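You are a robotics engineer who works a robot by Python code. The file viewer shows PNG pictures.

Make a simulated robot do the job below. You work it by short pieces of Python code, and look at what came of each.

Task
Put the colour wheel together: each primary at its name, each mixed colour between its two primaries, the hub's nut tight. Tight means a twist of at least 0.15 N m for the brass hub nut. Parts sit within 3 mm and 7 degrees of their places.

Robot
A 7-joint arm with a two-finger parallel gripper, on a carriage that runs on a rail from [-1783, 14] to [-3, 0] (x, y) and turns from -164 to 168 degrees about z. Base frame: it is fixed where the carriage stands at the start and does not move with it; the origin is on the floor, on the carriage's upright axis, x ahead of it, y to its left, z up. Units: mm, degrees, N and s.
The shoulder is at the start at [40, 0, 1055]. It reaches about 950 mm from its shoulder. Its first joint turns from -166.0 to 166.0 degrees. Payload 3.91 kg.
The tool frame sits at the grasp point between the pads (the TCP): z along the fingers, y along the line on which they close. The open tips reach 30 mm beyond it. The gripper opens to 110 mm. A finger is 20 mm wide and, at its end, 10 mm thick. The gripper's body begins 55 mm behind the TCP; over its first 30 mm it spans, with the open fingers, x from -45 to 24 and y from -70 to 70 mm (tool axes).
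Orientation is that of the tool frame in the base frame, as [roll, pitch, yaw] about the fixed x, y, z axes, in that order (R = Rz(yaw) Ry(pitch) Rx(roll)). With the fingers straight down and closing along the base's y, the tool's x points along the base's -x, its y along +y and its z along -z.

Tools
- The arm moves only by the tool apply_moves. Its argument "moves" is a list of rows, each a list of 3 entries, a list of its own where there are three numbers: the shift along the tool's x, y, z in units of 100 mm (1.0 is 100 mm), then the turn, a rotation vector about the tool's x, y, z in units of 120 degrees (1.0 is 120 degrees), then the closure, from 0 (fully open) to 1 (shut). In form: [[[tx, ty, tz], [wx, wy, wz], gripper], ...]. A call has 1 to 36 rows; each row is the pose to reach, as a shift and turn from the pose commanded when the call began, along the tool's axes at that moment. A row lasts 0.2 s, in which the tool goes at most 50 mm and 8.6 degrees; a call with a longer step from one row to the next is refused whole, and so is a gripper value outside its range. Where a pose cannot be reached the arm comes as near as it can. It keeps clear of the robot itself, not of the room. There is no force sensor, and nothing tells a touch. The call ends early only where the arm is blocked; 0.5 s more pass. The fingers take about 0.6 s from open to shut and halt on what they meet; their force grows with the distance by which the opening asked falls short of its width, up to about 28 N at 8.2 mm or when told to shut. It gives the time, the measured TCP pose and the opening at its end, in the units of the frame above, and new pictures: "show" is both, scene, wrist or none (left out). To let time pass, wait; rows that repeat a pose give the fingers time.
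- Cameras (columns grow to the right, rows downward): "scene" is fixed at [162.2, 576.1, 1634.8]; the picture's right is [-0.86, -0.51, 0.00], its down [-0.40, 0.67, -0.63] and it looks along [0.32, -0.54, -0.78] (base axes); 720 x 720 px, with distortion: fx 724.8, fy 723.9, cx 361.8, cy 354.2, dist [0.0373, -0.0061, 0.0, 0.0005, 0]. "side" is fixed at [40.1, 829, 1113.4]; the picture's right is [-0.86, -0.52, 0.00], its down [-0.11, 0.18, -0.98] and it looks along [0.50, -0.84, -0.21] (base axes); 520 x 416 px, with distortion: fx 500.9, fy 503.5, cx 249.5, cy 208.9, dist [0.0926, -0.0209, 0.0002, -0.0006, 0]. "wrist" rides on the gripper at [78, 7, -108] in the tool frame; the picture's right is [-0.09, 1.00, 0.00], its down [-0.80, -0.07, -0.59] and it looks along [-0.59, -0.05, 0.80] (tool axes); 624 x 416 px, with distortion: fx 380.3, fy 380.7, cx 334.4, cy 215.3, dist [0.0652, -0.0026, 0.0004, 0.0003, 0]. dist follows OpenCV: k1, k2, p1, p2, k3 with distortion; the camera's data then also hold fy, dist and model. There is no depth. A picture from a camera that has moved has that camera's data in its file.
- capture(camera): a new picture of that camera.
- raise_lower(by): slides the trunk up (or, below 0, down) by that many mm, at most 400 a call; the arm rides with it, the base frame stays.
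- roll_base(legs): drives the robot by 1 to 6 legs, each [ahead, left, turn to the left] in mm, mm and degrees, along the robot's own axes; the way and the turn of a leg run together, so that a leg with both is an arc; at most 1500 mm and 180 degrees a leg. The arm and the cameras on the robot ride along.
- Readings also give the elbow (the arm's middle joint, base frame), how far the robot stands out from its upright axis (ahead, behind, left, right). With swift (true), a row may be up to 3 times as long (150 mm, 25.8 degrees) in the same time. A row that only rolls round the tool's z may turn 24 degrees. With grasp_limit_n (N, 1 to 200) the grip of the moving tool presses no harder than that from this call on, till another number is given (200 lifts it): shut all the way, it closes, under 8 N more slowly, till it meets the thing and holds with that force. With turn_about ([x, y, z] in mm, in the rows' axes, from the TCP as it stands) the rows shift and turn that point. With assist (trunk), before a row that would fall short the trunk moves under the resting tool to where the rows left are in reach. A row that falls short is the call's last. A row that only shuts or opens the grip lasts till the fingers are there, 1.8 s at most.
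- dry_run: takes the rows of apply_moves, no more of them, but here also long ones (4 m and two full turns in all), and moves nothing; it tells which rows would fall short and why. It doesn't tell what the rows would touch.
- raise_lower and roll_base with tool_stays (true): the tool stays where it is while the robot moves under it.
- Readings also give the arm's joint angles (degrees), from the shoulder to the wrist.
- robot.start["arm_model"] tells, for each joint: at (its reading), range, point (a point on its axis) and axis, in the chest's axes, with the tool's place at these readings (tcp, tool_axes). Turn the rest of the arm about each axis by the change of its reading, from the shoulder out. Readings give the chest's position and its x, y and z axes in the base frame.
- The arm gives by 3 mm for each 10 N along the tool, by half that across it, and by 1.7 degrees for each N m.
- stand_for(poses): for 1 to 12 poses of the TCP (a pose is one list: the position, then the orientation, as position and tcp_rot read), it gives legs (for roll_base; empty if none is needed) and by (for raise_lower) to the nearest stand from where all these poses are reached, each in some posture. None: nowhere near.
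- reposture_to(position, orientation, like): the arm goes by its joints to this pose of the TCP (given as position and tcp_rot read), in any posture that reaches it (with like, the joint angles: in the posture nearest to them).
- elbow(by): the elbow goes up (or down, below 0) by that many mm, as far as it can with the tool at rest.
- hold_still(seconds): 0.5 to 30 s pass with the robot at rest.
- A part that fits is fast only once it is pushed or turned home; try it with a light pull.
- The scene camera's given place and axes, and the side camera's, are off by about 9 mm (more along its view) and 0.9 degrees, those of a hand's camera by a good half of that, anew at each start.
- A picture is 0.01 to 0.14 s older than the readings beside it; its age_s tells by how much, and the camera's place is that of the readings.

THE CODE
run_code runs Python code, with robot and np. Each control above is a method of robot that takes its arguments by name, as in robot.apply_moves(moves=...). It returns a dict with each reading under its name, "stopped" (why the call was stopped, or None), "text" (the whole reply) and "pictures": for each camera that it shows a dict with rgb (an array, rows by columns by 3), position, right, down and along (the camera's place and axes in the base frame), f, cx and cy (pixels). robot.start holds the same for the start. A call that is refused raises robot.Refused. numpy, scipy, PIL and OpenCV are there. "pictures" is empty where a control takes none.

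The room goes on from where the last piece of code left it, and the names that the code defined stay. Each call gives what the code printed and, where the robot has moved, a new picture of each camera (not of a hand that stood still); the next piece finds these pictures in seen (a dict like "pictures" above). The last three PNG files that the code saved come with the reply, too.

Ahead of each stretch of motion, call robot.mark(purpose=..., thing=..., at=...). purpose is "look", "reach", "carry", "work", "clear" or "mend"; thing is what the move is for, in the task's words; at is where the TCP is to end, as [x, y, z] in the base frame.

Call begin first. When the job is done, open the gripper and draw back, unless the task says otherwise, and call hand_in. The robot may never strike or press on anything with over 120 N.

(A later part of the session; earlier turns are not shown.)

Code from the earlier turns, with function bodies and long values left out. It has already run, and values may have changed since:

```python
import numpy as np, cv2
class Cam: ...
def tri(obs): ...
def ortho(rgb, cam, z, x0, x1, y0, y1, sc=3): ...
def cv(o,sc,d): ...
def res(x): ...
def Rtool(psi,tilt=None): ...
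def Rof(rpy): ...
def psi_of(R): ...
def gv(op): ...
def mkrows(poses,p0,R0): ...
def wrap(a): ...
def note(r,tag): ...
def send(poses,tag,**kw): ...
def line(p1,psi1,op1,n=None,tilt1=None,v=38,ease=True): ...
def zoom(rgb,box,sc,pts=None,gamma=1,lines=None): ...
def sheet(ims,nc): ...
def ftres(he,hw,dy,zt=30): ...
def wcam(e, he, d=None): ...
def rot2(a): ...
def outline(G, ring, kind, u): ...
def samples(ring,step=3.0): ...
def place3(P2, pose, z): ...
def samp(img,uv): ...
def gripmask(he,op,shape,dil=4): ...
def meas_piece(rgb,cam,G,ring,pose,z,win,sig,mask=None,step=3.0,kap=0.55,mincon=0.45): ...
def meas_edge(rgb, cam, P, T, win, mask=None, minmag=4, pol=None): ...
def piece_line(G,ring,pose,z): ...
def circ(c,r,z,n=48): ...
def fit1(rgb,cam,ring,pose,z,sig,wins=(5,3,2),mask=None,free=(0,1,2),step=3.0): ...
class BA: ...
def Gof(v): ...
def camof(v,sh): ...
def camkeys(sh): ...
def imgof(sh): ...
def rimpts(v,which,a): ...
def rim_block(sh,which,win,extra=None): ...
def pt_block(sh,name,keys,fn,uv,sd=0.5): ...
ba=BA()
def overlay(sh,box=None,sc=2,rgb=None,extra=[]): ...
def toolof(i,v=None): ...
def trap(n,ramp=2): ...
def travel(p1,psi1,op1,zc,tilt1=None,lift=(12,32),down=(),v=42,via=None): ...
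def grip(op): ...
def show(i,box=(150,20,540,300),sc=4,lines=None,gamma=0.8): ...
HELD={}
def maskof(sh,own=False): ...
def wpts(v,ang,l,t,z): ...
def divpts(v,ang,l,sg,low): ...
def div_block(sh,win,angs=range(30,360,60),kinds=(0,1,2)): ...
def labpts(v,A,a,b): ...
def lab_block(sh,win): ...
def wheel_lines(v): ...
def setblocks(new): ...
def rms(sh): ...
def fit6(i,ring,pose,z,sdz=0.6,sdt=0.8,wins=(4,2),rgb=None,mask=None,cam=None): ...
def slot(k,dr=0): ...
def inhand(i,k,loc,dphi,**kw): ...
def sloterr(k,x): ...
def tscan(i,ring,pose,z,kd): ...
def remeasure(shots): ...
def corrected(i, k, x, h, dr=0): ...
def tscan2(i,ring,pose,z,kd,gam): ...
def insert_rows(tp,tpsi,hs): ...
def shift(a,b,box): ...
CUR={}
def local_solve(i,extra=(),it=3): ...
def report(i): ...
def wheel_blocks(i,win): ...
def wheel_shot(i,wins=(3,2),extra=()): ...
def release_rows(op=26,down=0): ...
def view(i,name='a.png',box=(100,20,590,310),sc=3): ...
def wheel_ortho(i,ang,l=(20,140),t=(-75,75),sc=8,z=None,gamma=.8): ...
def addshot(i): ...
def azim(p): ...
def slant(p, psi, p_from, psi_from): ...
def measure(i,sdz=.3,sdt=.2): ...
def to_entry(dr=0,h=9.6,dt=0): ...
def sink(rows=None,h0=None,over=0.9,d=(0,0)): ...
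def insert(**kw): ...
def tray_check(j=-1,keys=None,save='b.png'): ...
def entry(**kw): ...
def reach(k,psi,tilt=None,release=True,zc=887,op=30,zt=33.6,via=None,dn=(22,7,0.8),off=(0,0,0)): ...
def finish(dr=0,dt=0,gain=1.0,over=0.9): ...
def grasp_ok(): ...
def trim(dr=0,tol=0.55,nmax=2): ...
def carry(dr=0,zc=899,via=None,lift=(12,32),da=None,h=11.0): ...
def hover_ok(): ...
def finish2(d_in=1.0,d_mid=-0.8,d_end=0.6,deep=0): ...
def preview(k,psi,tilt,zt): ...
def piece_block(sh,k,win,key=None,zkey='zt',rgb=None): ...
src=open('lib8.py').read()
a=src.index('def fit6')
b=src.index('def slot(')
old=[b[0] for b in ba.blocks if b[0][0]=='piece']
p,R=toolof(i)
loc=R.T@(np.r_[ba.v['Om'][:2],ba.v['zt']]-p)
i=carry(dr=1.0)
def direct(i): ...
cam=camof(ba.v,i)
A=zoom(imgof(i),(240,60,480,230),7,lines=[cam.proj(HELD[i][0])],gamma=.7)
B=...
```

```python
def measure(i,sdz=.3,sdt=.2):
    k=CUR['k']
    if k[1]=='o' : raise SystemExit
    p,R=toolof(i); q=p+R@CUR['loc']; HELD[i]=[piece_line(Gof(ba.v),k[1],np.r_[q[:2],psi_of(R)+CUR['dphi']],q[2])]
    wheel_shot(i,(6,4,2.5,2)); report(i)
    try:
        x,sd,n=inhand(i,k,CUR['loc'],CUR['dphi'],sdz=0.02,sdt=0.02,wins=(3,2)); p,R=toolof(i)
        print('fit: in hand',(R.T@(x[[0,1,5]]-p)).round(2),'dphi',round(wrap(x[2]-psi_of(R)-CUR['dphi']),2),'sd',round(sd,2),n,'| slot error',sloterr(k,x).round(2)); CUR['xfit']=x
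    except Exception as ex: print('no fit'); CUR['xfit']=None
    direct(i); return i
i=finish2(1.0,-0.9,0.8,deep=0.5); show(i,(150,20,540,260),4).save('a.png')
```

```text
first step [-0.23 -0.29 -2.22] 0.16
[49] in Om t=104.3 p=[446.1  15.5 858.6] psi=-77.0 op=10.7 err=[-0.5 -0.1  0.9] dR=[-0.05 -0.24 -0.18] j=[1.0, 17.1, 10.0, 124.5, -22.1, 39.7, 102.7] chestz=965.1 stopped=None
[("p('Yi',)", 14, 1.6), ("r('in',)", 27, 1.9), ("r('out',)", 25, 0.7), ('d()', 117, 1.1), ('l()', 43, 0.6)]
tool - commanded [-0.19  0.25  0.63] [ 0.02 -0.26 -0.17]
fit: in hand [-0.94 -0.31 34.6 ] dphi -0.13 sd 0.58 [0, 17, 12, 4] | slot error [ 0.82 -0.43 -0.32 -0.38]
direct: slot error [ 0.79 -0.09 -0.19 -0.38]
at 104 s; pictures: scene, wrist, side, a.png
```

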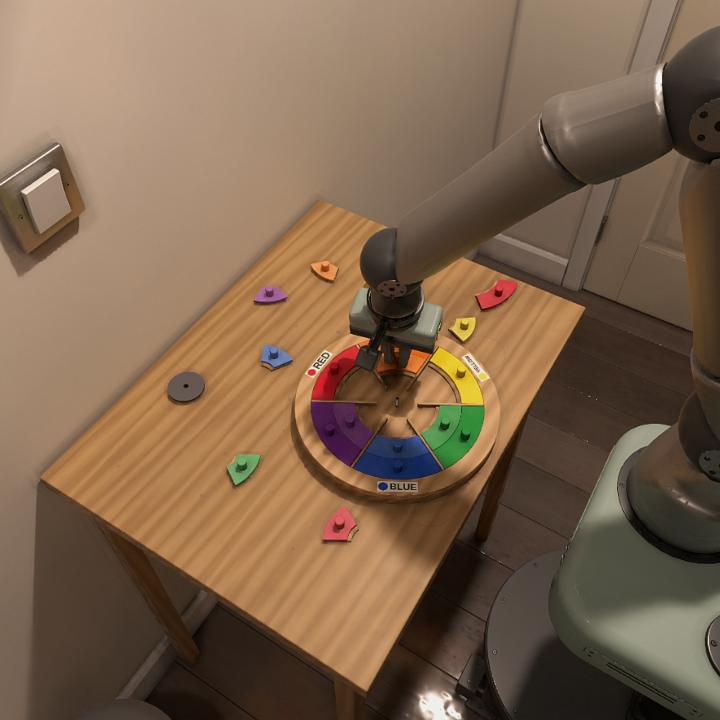

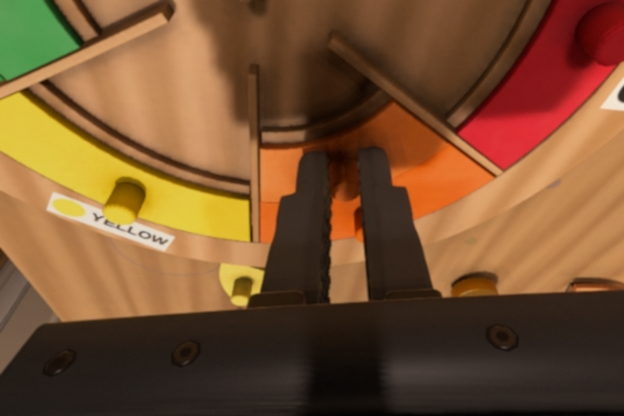

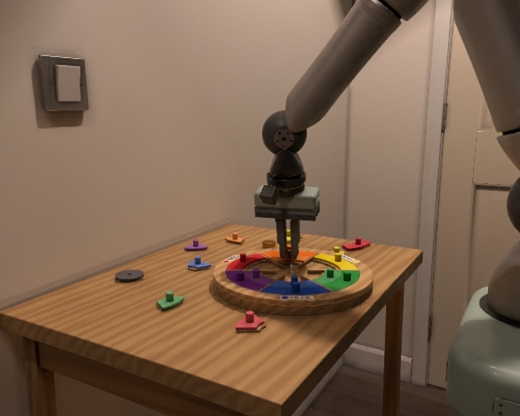

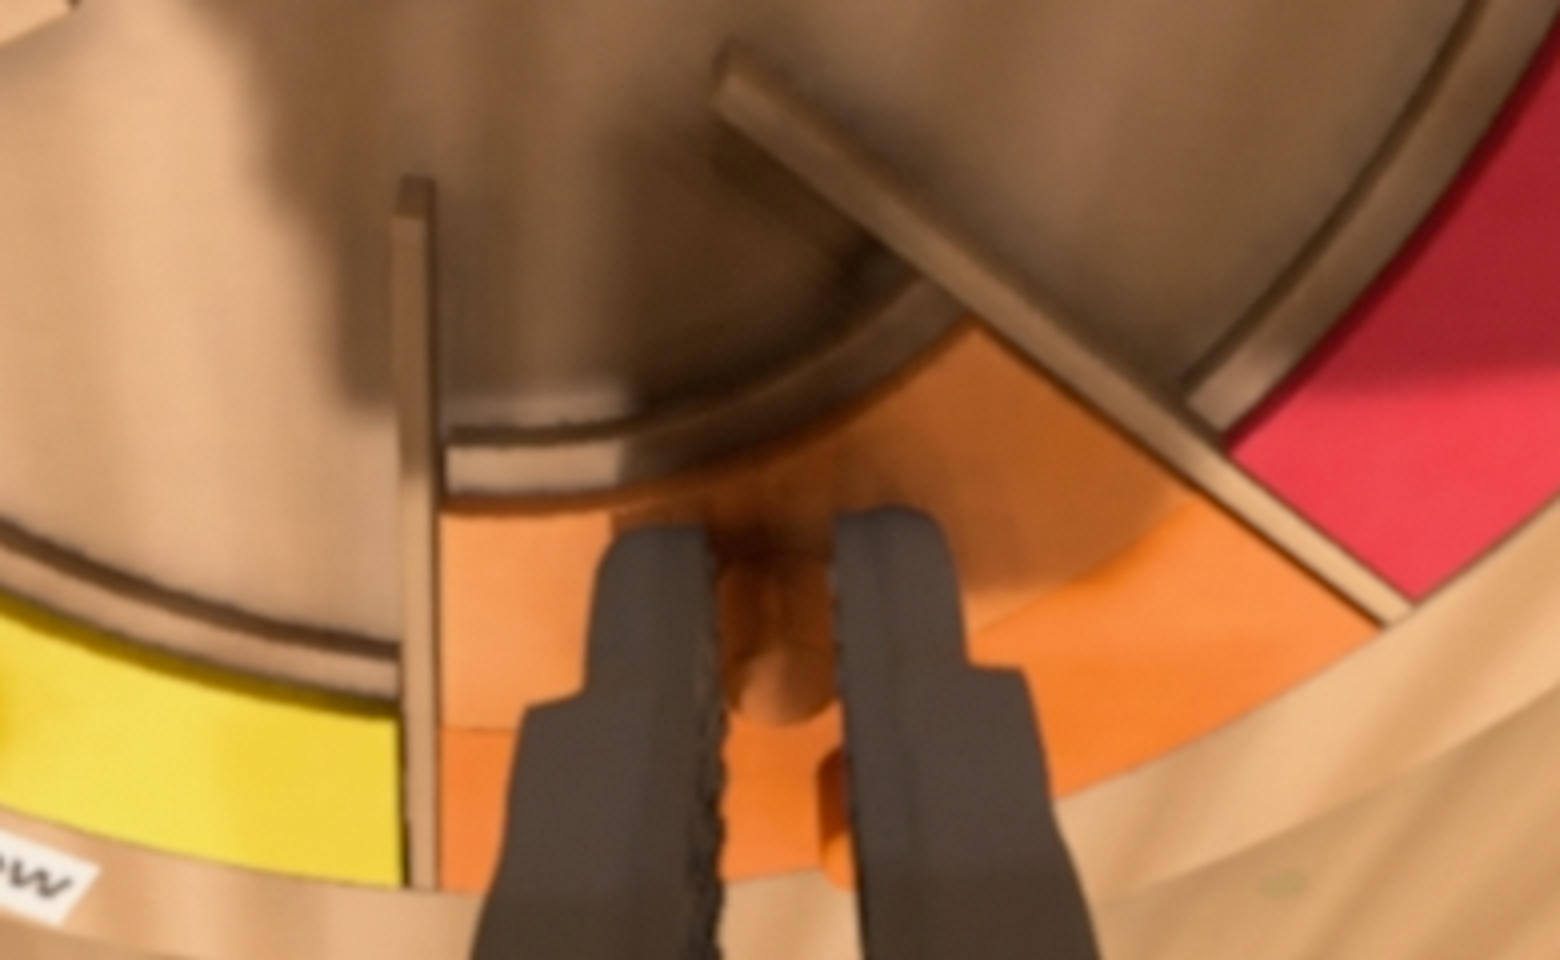

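```python
i=reach('Ym',0); grasp_ok(); view(i,'a.png')
i=carry(dr=1.0); view(i,'b.png')
```

```text
[50] grasp Ym t=108.2 p=[ 547.3 -185.1  839.4] psi=0.2 op=29.7 err=[ 0.3  1.2 -1.3] dR=[-0.   0.4  0.2] j=[36.8, 36.6, 23.0, 97.0, -17.6, 50.3, -6.6] chestz=965.3 stopped=None
[("p('Ym',)", 33, 0.9)]
tool - commanded [ 0.78  0.69 -0.36] [0.14 0.28 0.11]
knob in tool [ 0.62 -0.76 33.24] phi 5.67
[51] mouth Ym t=113.5 p=[374.7   9.7 869.5] psi=-125.8 op=10.7 err=[-1.   1.2 -0.4] dR=[-0.12 -0.16  0.29] j=[7.0, 7.3, 9.1, 135.3, -2.0, 37.4, 129.5] chestz=965.3 stopped=None
[("p('Yi',)", 28, 0.6), ("r('in',)", 43, 1.6), ("r('out',)", 41, 0.8), ('d()', 37, 0.5), ('l()', 6, 0.4)]
tool - commanded [-1.02  0.43 -0.32] [-0.2  -0.15  0.29]
fit: in hand [ 2.800e-01 -1.000e-02  3.324e+01] dphi -0.17 sd 0.65 [0, 15, 9, 12] | slot error [ 1.440e+00 -8.400e-01  1.000e-02  1.138e+01]
direct: slot error [ 1.1  -0.8   0.18 11.38]
at 114 s; pictures: scene, wrist, side, a.png, b.png
```

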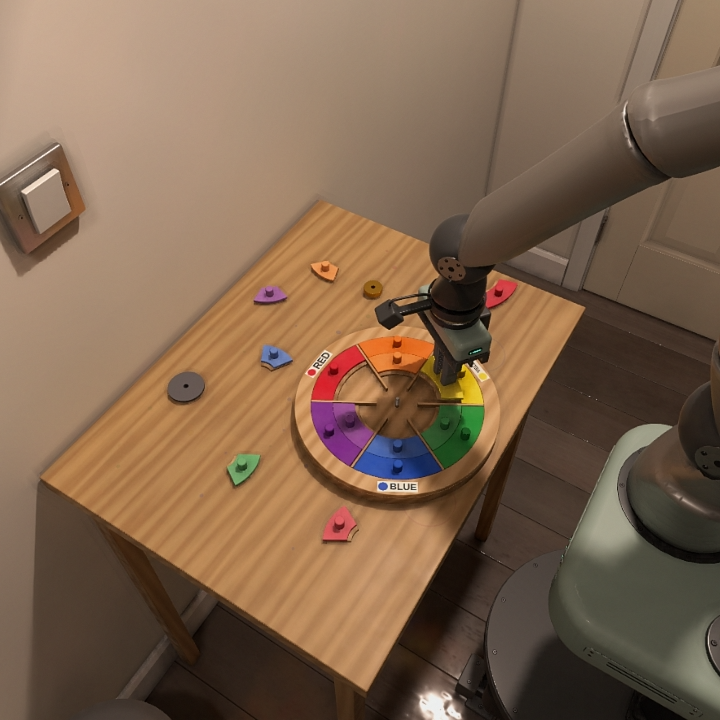

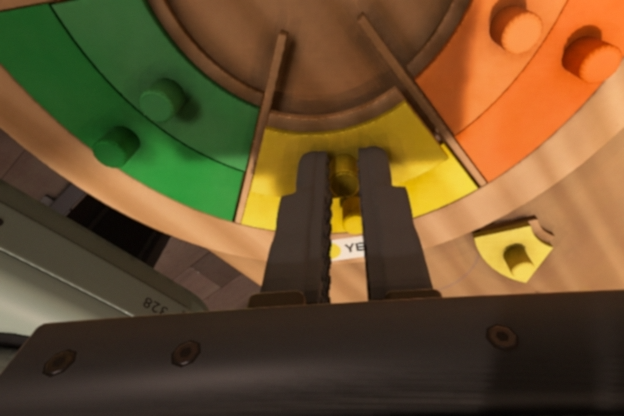

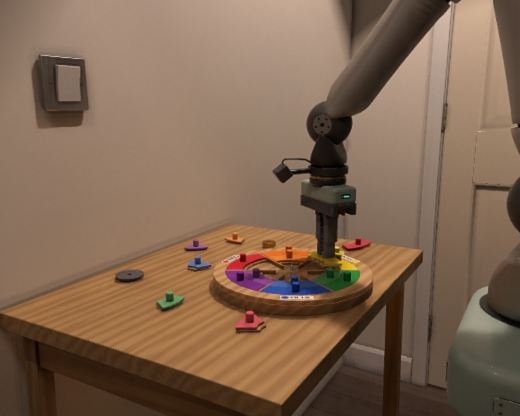

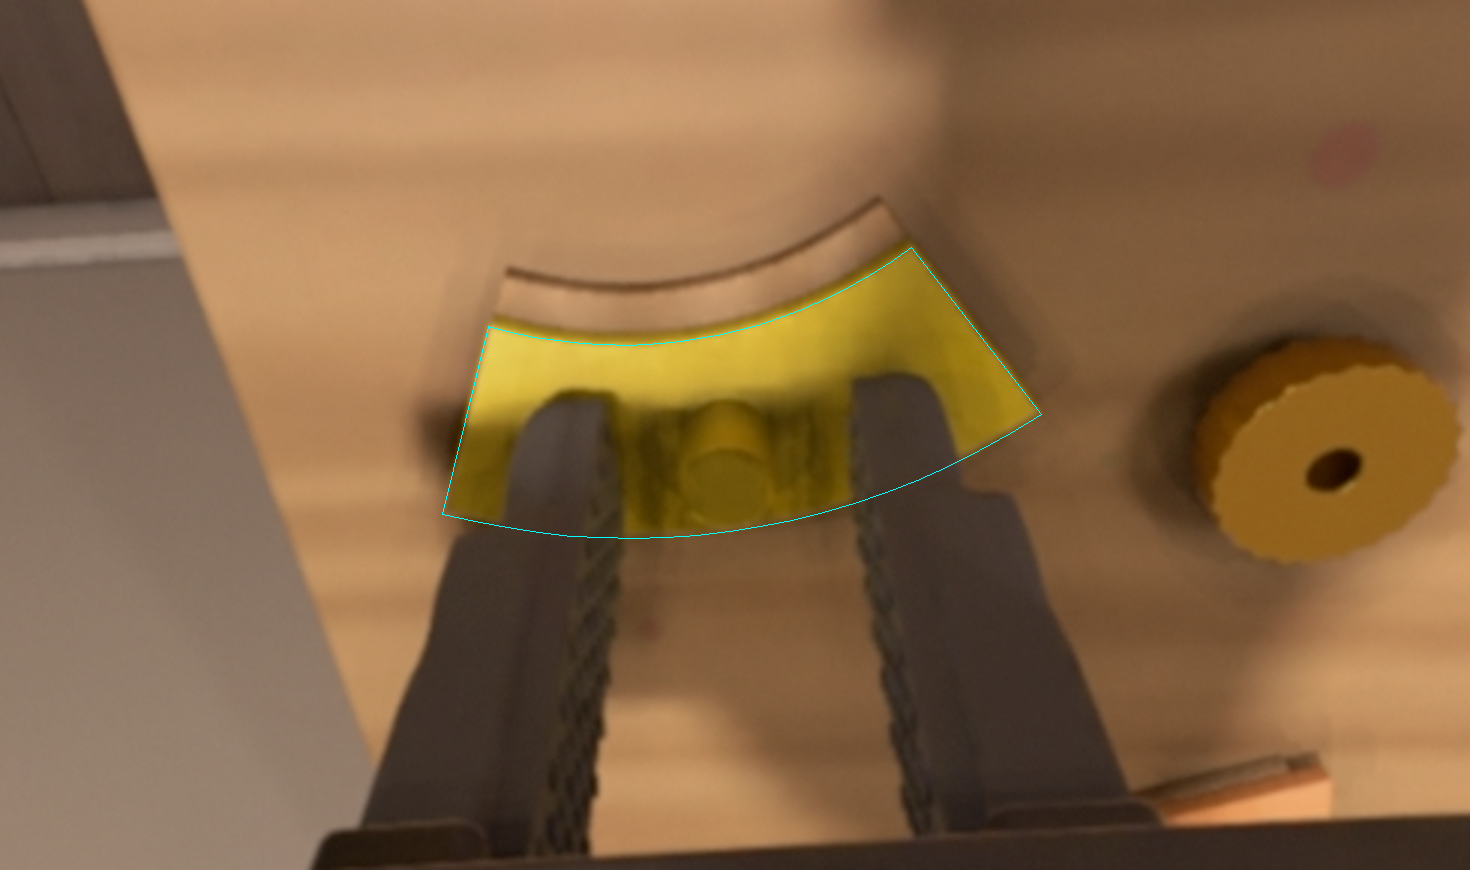

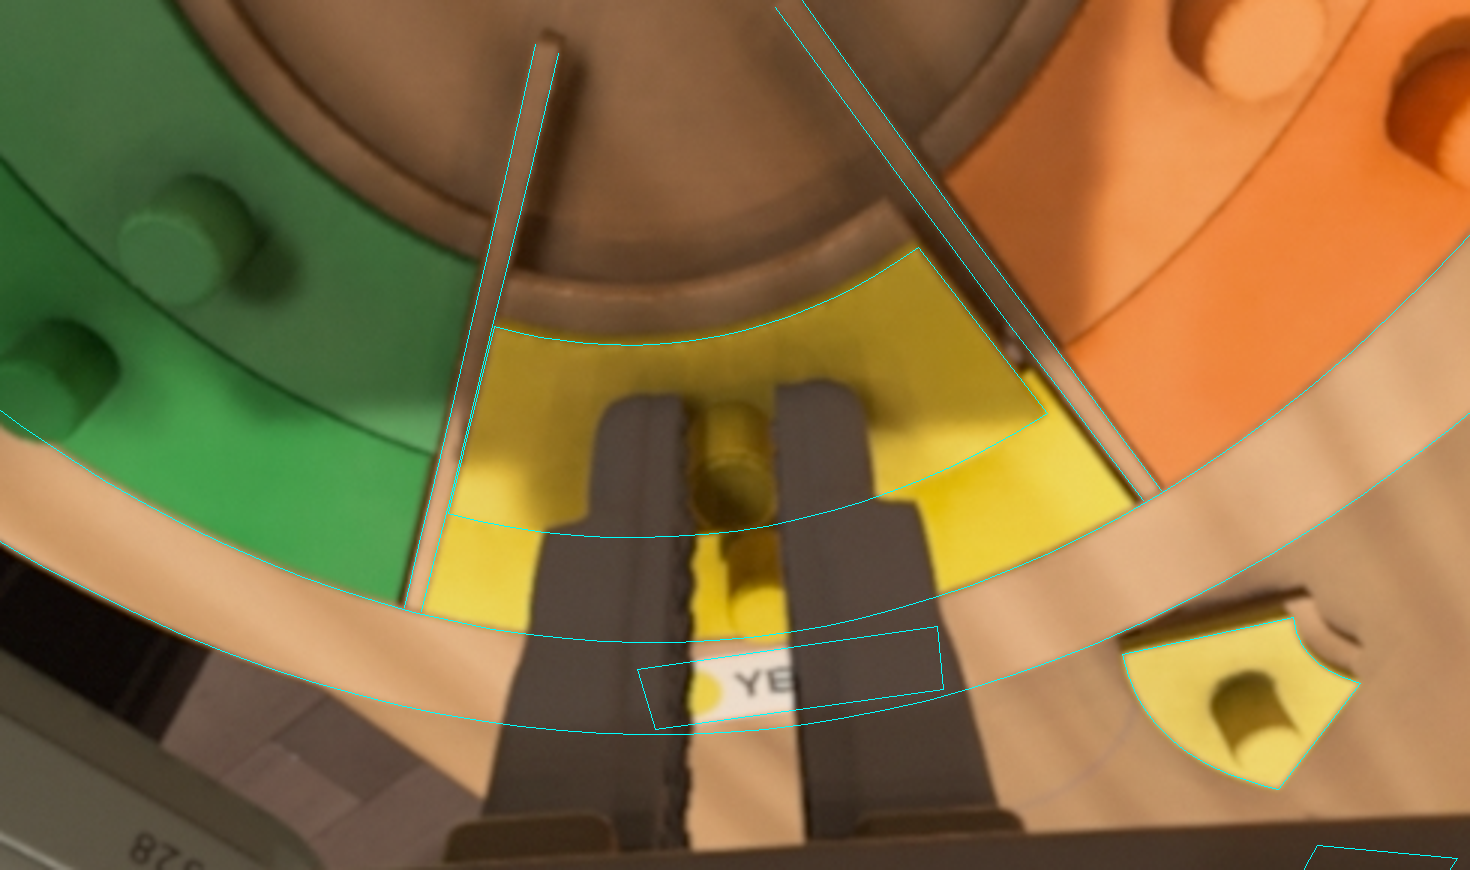

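```python
i=finish2(1.0,-0.9,0.8,deep=0.4); show(i,(150,20,540,260),4).save('a.png')
```

```text
first step [ 0.74 -0.31 -1.78] -0.18
[52] in Ym t=114.9 p=[376.5   8.7 858.6] psi=-126.4 op=10.7 err=[-0.1  0.3  0.9] dR=[-0.04 -0.22 -0.13] j=[6.8, 9.0, 8.8, 135.6, -2.4, 35.4, 130.2] chestz=965.3 stopped=None
[("p('Yi',)", 26, 0.6), ("r('in',)", 39, 1.8), ("r('out',)", 39, 0.7), ('d()', 59, 0.6), ('l()', 6, 0.2)]
tool - commanded [0.17 0.63 0.91] [-0.1  -0.18 -0.02]
fit: in hand [ 0.09 -0.07 33.24] dphi 0.27 sd 0.23 [0, 19, 12, 12] | slot error [ 0.48  0.79 -0.03  0.43]
direct: slot error [-0.04  0.91 -0.31  0.43]
at 115 s; pictures: scene, wrist, side, a.png
```

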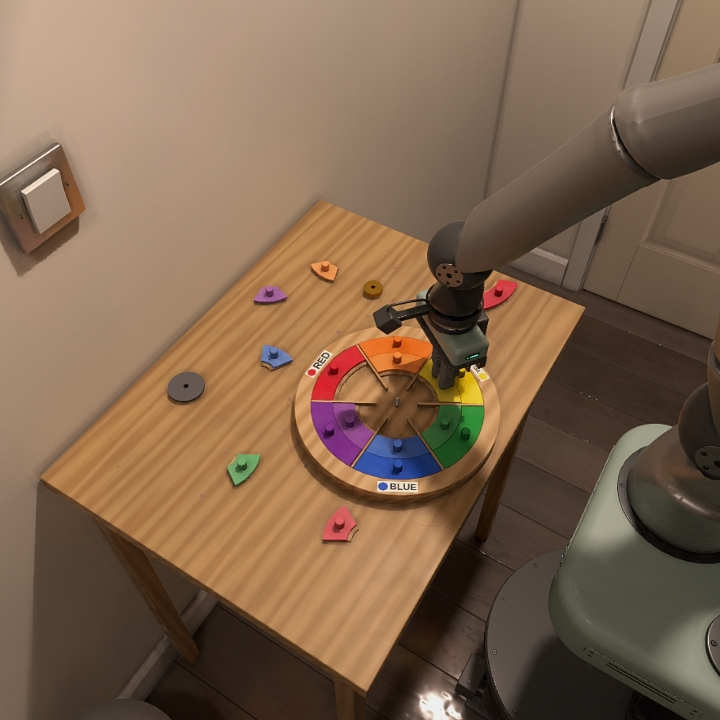

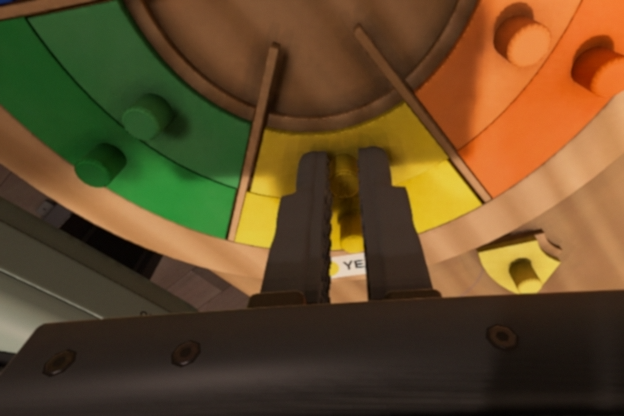

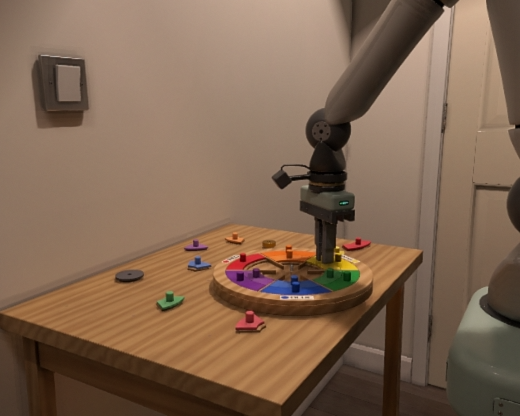

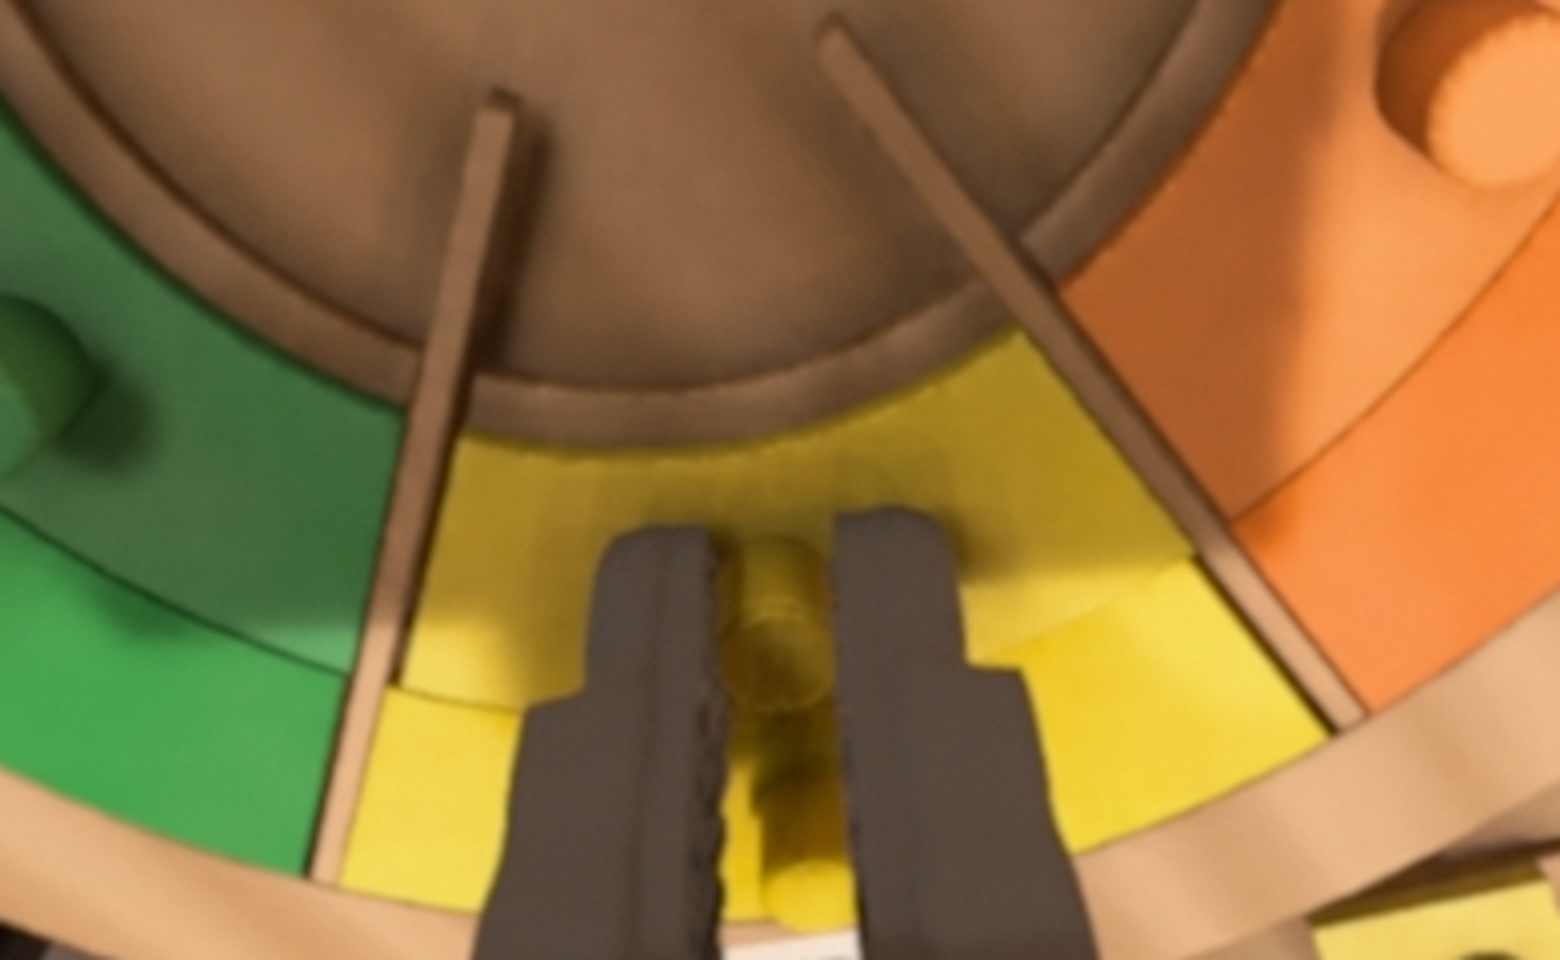

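```python
i=reach('Rm',-42); grasp_ok(); view(i,'a.png')
i=carry(dr=1.0,da=slot('Rm')[2]-ba.v['Rm'][2]+360); view(i,'b.png')
```

```text
[53] grasp Rm t=119.3 p=[ 385.2 -199.5  840.8] psi=-42.0 op=29.6 err=[ 0.  -0.   0.1] dR=[ 0.01 -0.14  0.  ] j=[36.9, 18.5, 7.6, 125.5, -4.0, 36.1, 15.5] chestz=965.2 stopped=None
[("p('Yi',)", 14, 1.3), ("p('Rm',)", 26, 2.1)]
tool - commanded [-0.37 -0.73 -0.96] [ 0.05 -0.19 -0.01]
knob in tool [ 0.25  0.64 32.64] phi 162.45
[54] mouth Rm t=126.1 p=[483.9  72.1 868.4] psi=154.9 op=10.7 err=[-1.2  1.  -0.9] dR=[ 0.18 -0.08 -0.23] j=[29.9, 28.6, 48.0, 114.8, -28.0, 48.6, -121.2] chestz=964.7 stopped=None
[("p('Gi',)", 13, 0.8), ("r('in',)", 29, 1.4), ("r('out',)", 24, 1.4), ('d()', 118, 1.1), ('l()', 29, 0.4)]
tool - commanded [-0.68  0.2  -0.46] [ 0.26  0.02 -0.23]
fit: in hand [-3.000e-02 -1.900e-01  3.264e+01] dphi 0.32 sd 0.18 [21, 2, 2, 12] | slot error [ 0.33  0.63  0.1  11.24]
direct: slot error [ 0.51  0.34 -0.22 11.24]
at 126 s; pictures: scene, wrist, side, a.png, b.png
```

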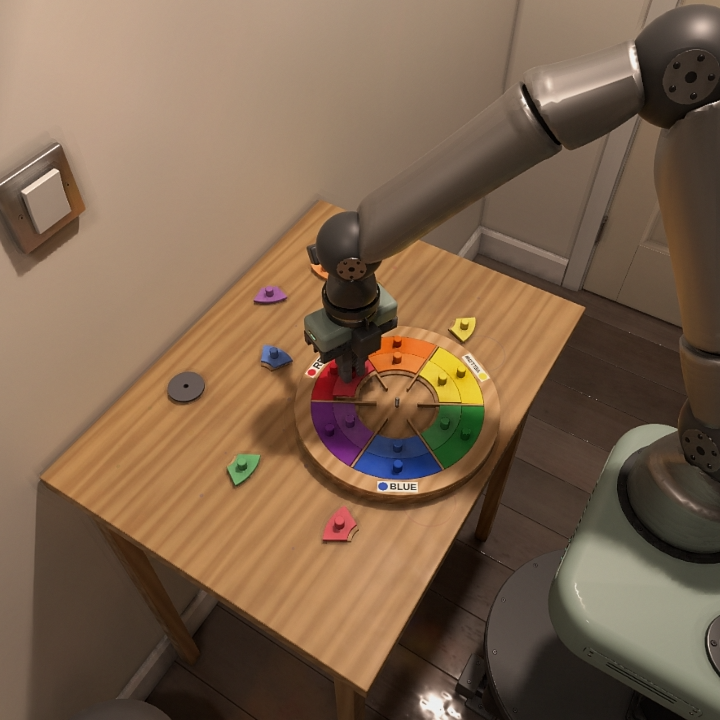

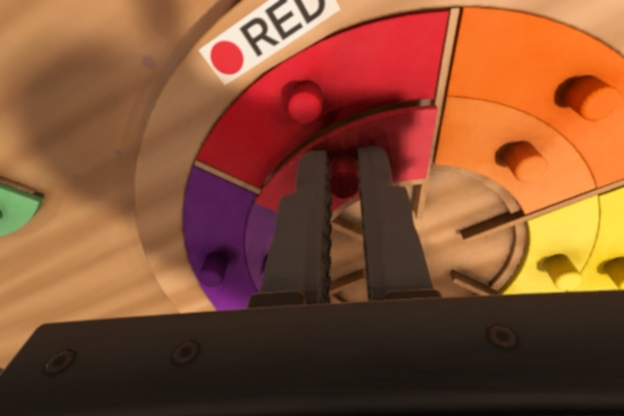

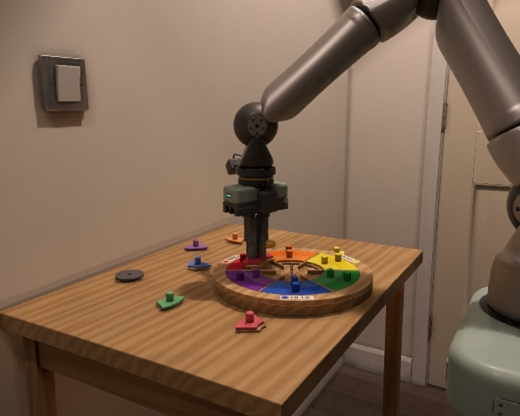

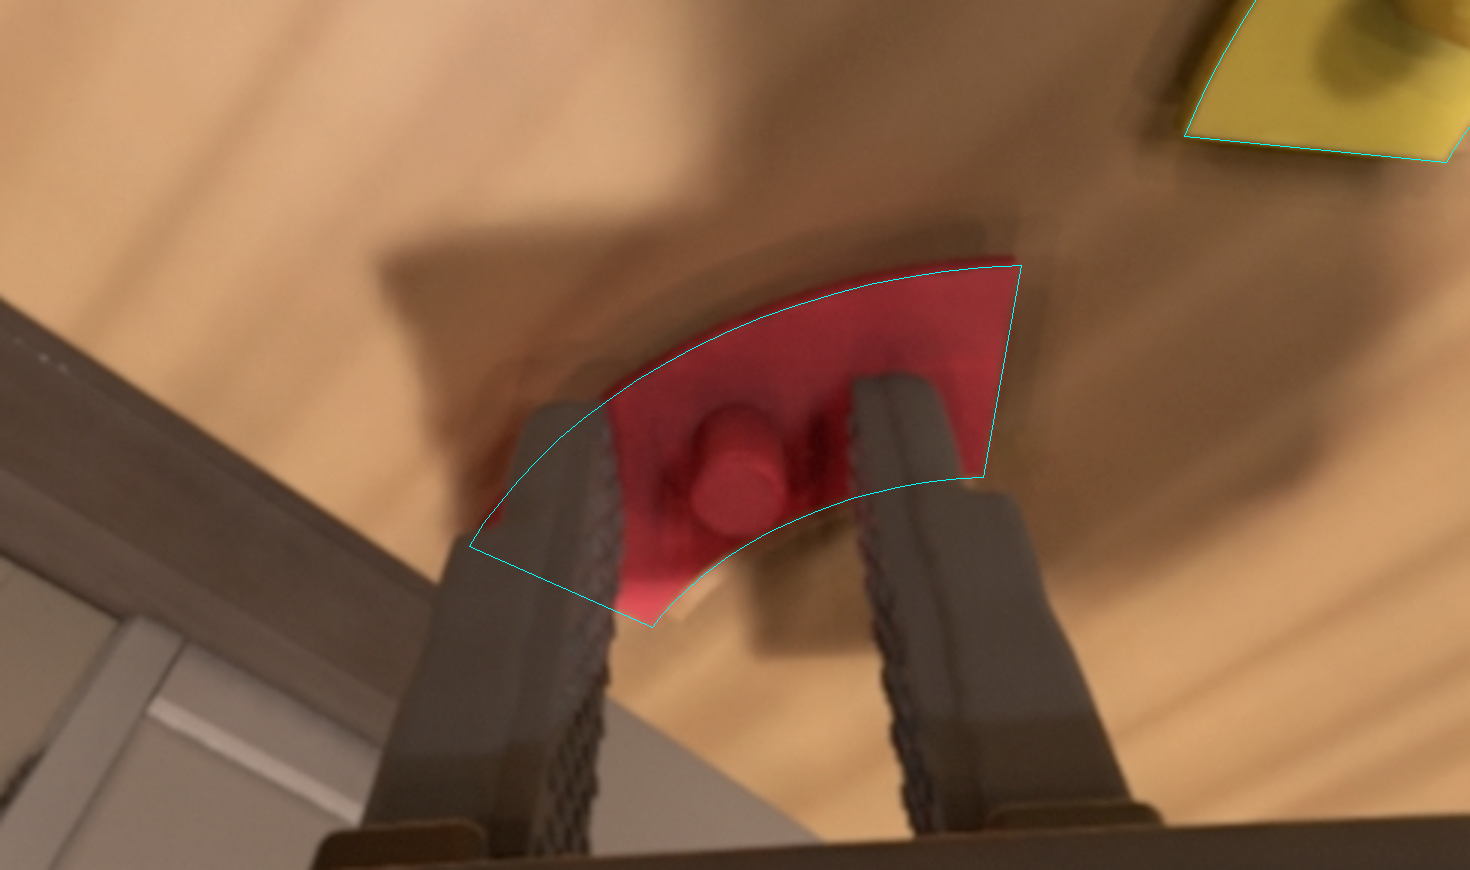

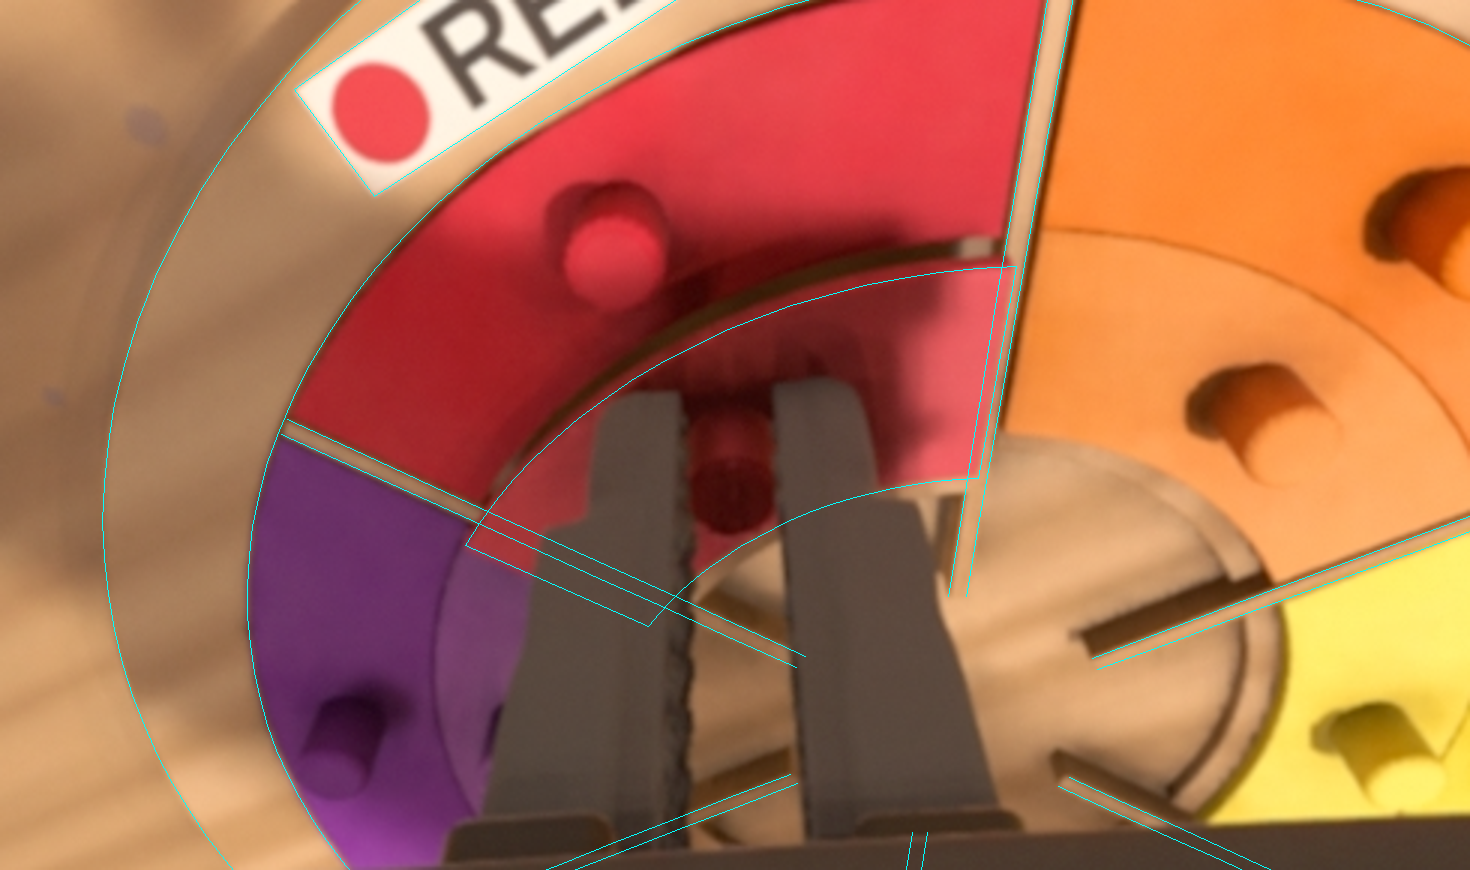

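```python
CUR['x']=(CUR['x']+CUR['xfit'])/2
i=finish2(1.0,-1.3,0.8,deep=0.3); show(i,(150,20,540,260),4).save('a.png')
```

```text
first step [ 0.58 -0.49 -1.64] 0.06
[55] in Rm t=127.5 p=[484.1  71.5 857.5] psi=155.3 op=10.7 err=[-1.4  0.9  0.2] dR=[0.27 0.1  0.1 ] j=[29.2, 29.8, 47.1, 115.2, -29.3, 47.4, -120.7] chestz=964.7 stopped=None
[("p('Gi',)", 6, 1.6), ("r('in',)", 27, 1.8), ("r('out',)", 21, 1.1), ('d()', 117, 1.2), ('l()', 32, 0.3)]
tool - commanded [-1.21 -0.45  0.14] [0.24 0.14 0.06]
fit: in hand [ 0.12  0.15 32.64] dphi -0.4 sd 0.17 [0, 3, 3, 12] | slot error [ 0.12 -0.89 -0.12 -0.11]
direct: slot error [ 0.21 -0.66  0.29 -0.11]
at 128 s; pictures: scene, wrist, side, a.png
```

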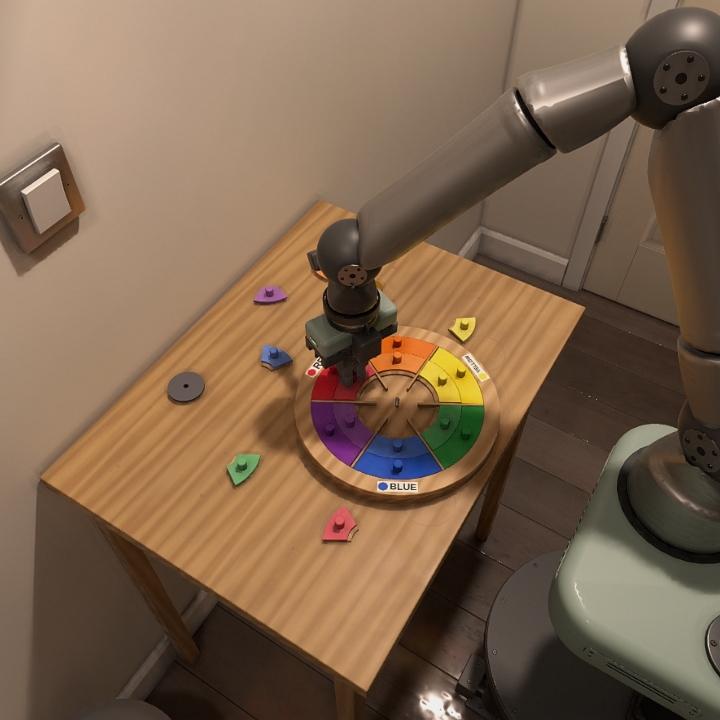

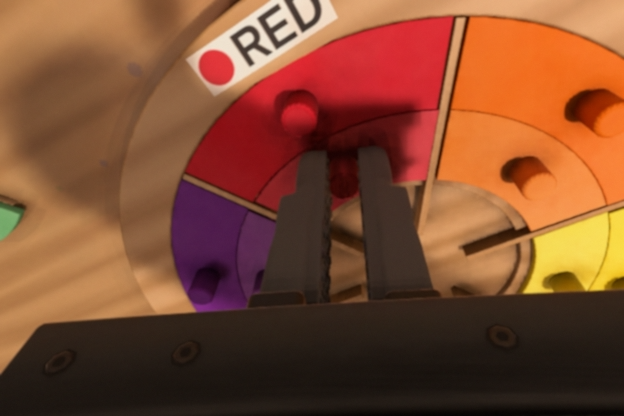

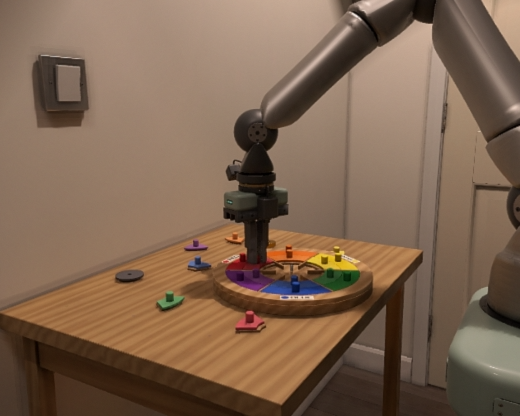

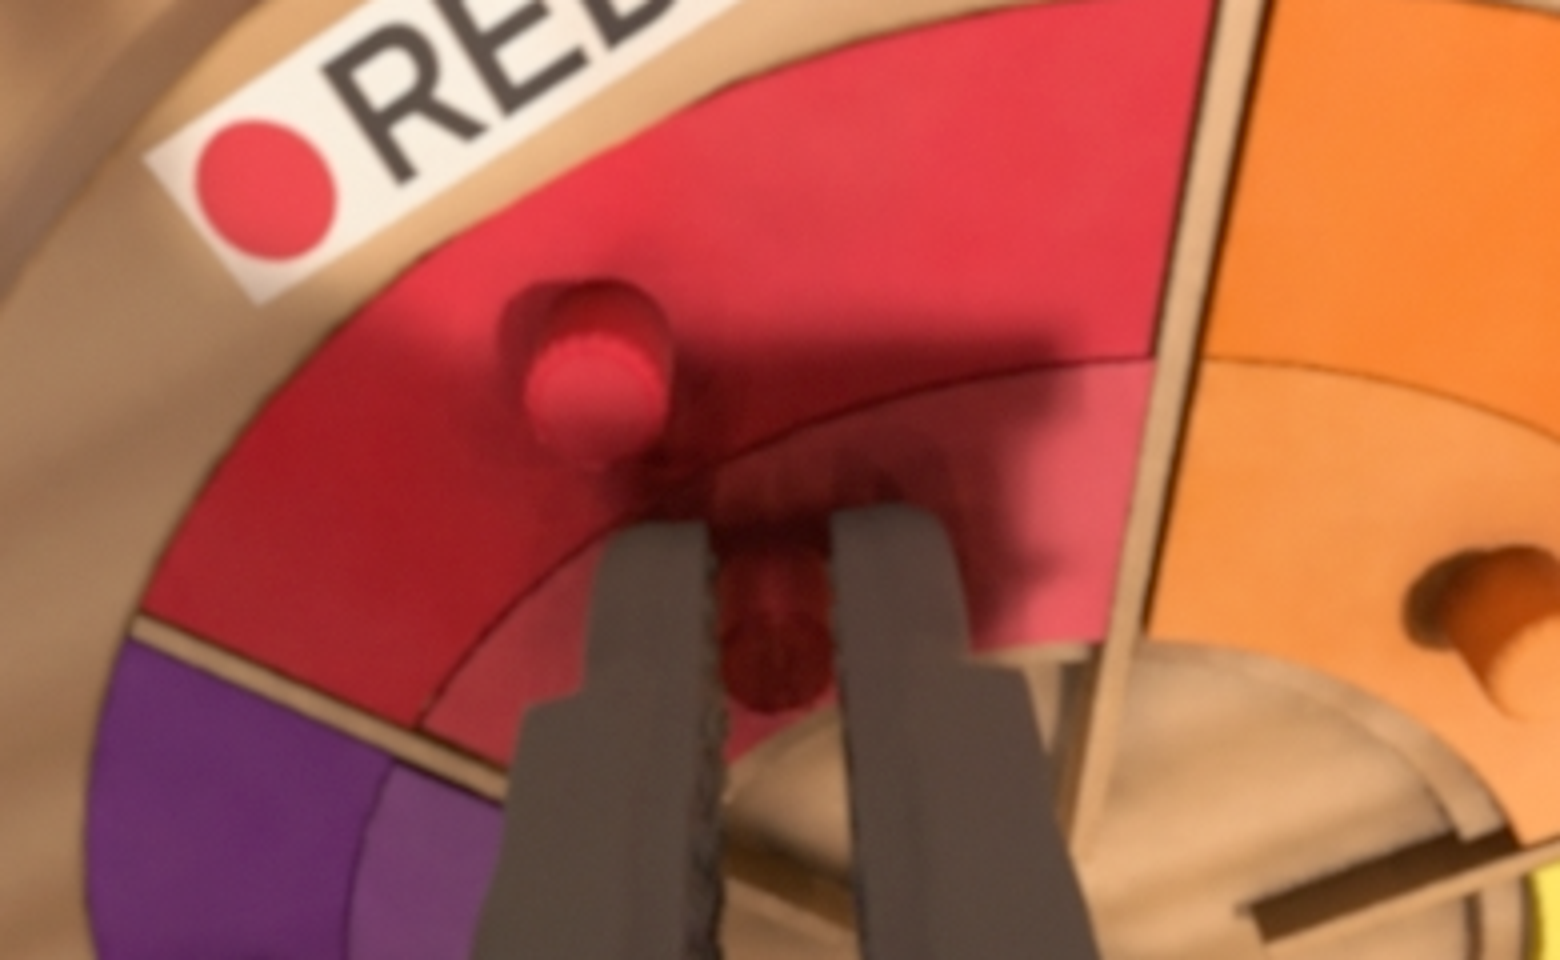

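```python
def circ_block(sh,key,rkey,ri,win,zoff=None,arc=None,pol=None,minmag=4,sd=0.4,chan=None,n=60):
    v=ba.v; cam=camof(v,sh); a=np.linspace(0,2*np.pi,n,endpoint=False)
    def pts(v,a): return np.c_[v[key][0]+v[rkey][ri]*np.cos(a),v[key][1]+v[rkey][ri]*np.sin(a),np.full(len(a),v[key][2]-(0 if zoff is None else v[rkey][zoff]))]
    P=pts(v,a); Nn=np.c_[np.cos(a),np.sin(a),0*a]; d=cam.pos-P; fc=np.sum(d*Nn,1)/np.linalg.norm(d[:,:2],axis=1)
    keep=np.ones(n,bool) if arc is None else (fc>0.25 if arc=='near' else fc<-0.1)
    a,P,Nn=a[keep],P[keep],Nn[keep]; T=np.cross([0,0,1.],Nn); pl=None
    if pol is not None:
        uv=cam.proj(P); t=cam.proj(P+.1*T)-uv; nn=np.c_[t[:,1],-t[:,0]]; pl=pol*np.sign(np.sum(nn*(cam.proj(P+.1*Nn)-uv),1))
    im=imgof(sh) if chan is None else np.repeat(chan(imgof(sh).astype(np.float32))[...,None],3,2)
    m=meas_edge(im,cam,P,T,win,maskof(sh),minmag=minmag,pol=pl)
    if len(m)<4: return None
    aa=a[m[:,0].astype(int)]
    return (('circ',sh,key,ri,zoff,arc),camkeys(sh)+[key,rkey],lambda v:np.sum((camof(v,sh).proj(pts(v,aa))-m[:,1:3])*m[:,3:5],1)/sd,0.25)
ba.add('washg',[25.5,3.2,6.5],[3,2,3]); ba.add('nutg',[14,2.8,12],[3,2,4])
grey=lambda im:im[...,2]-0.55*im[...,0]
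gold=lambda im:0.5*im[...,0]-im[...,2]
for win in (4,3,2):
    setblocks([circ_block(sh,'wash','washg',0,win if not isinstance(sh,str) else 2,pol=-1,chan=grey,minmag=2) for sh in('scene','side',35,47)]+[circ_block(47,'wash','washg',1,win,pol=1,n=20)])
    setblocks([circ_block(sh,'nut','nutg',0,win,arc='far',pol=-1,chan=gold,minmag=2) for sh in (2,3,22,48,50)]+[circ_block(sh,'nut','nutg',0,win,arc='near',pol=-1,minmag=2) for sh in (3,22,48,50)]+[circ_block(sh,'nut','nutg',1,min(win,3),pol=1,n=16) for sh in (22,48,50)])
    ba.solve(2)
for k in('wash','washg','nut','nutg','zt','zstud','geoi'): print(k,ba.v[k].round(2),ba.sd[k].round(2))
v=ba.v; zb=v['zt'][0]-8
def around(sh,c,half,sc,curves):
    cam=camof(ba.v,sh); u=cam.proj(c).round().astype(int)
    return zoom(imgof(sh),(u[0]-half,u[1]-half,u[0]+half,u[1]+half),sc,lines=[cam.proj(P) for P in curves],gamma=.7)
wc=[circ(v['wash'],v['washg'][0],v['wash'][2]),circ(v['wash'],v['washg'][1],v['wash'][2]),circ(v['wash'],v['washg'][0],zb)]
nc=[circ(v['nut'],v['nutg'][0],v['nut'][2]),circ(v['nut'],v['nutg'][1],v['nut'][2]),circ(v['nut'],v['nutg'][0],zb)]
sheet([around(47,v['wash']+[0,8,0],80,5,wc),around('side',v['wash'],20,20,wc),around(50,v['nut'],57,7,nc),around(48,v['nut'],33,12,nc)],2).save('a.png')
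oc=[piece_line(Gof(v),'i',v['Oi'],v['zt'][0]),circ(v['Oi'],6,v['zt'][0]+v['knob'][1])]
sheet([around(0,np.r_[v['Oi'][:2],v['zt']],25,16,oc),around(38,np.r_[v['Oi'][:2],v['zt']],66,6,oc),around(36,np.r_[v['Oi'][:2],v['zt']],44,9,oc),around('scene',np.r_[v['Oi'][:2],v['zt']],20,20,oc)],2).save('b.png')
```

```text
cost 983.7 last step 0.179
cost 979.3 last step 0.024
cost 979.9 last step 0.023
wash [684.31 188.79 806.78] [0.41 0.29 0.43]
washg [25.27  3.33  6.5 ] [0.08 0.08 3.  ]
nut [ 556.56 -108.38  811.73] [0.2  0.17 0.25]
nutg [14.51  3.12 12.  ] [0.04 0.08 4.  ]
zt [807.11] [0.22]
zstud [835.36] [0.75]
geoi [25.74 55.06  1.57 29.86 40.49] [0.56 0.55 0.3  0.15 0.61]
at 128 s; pictures: a.png, b.png
```

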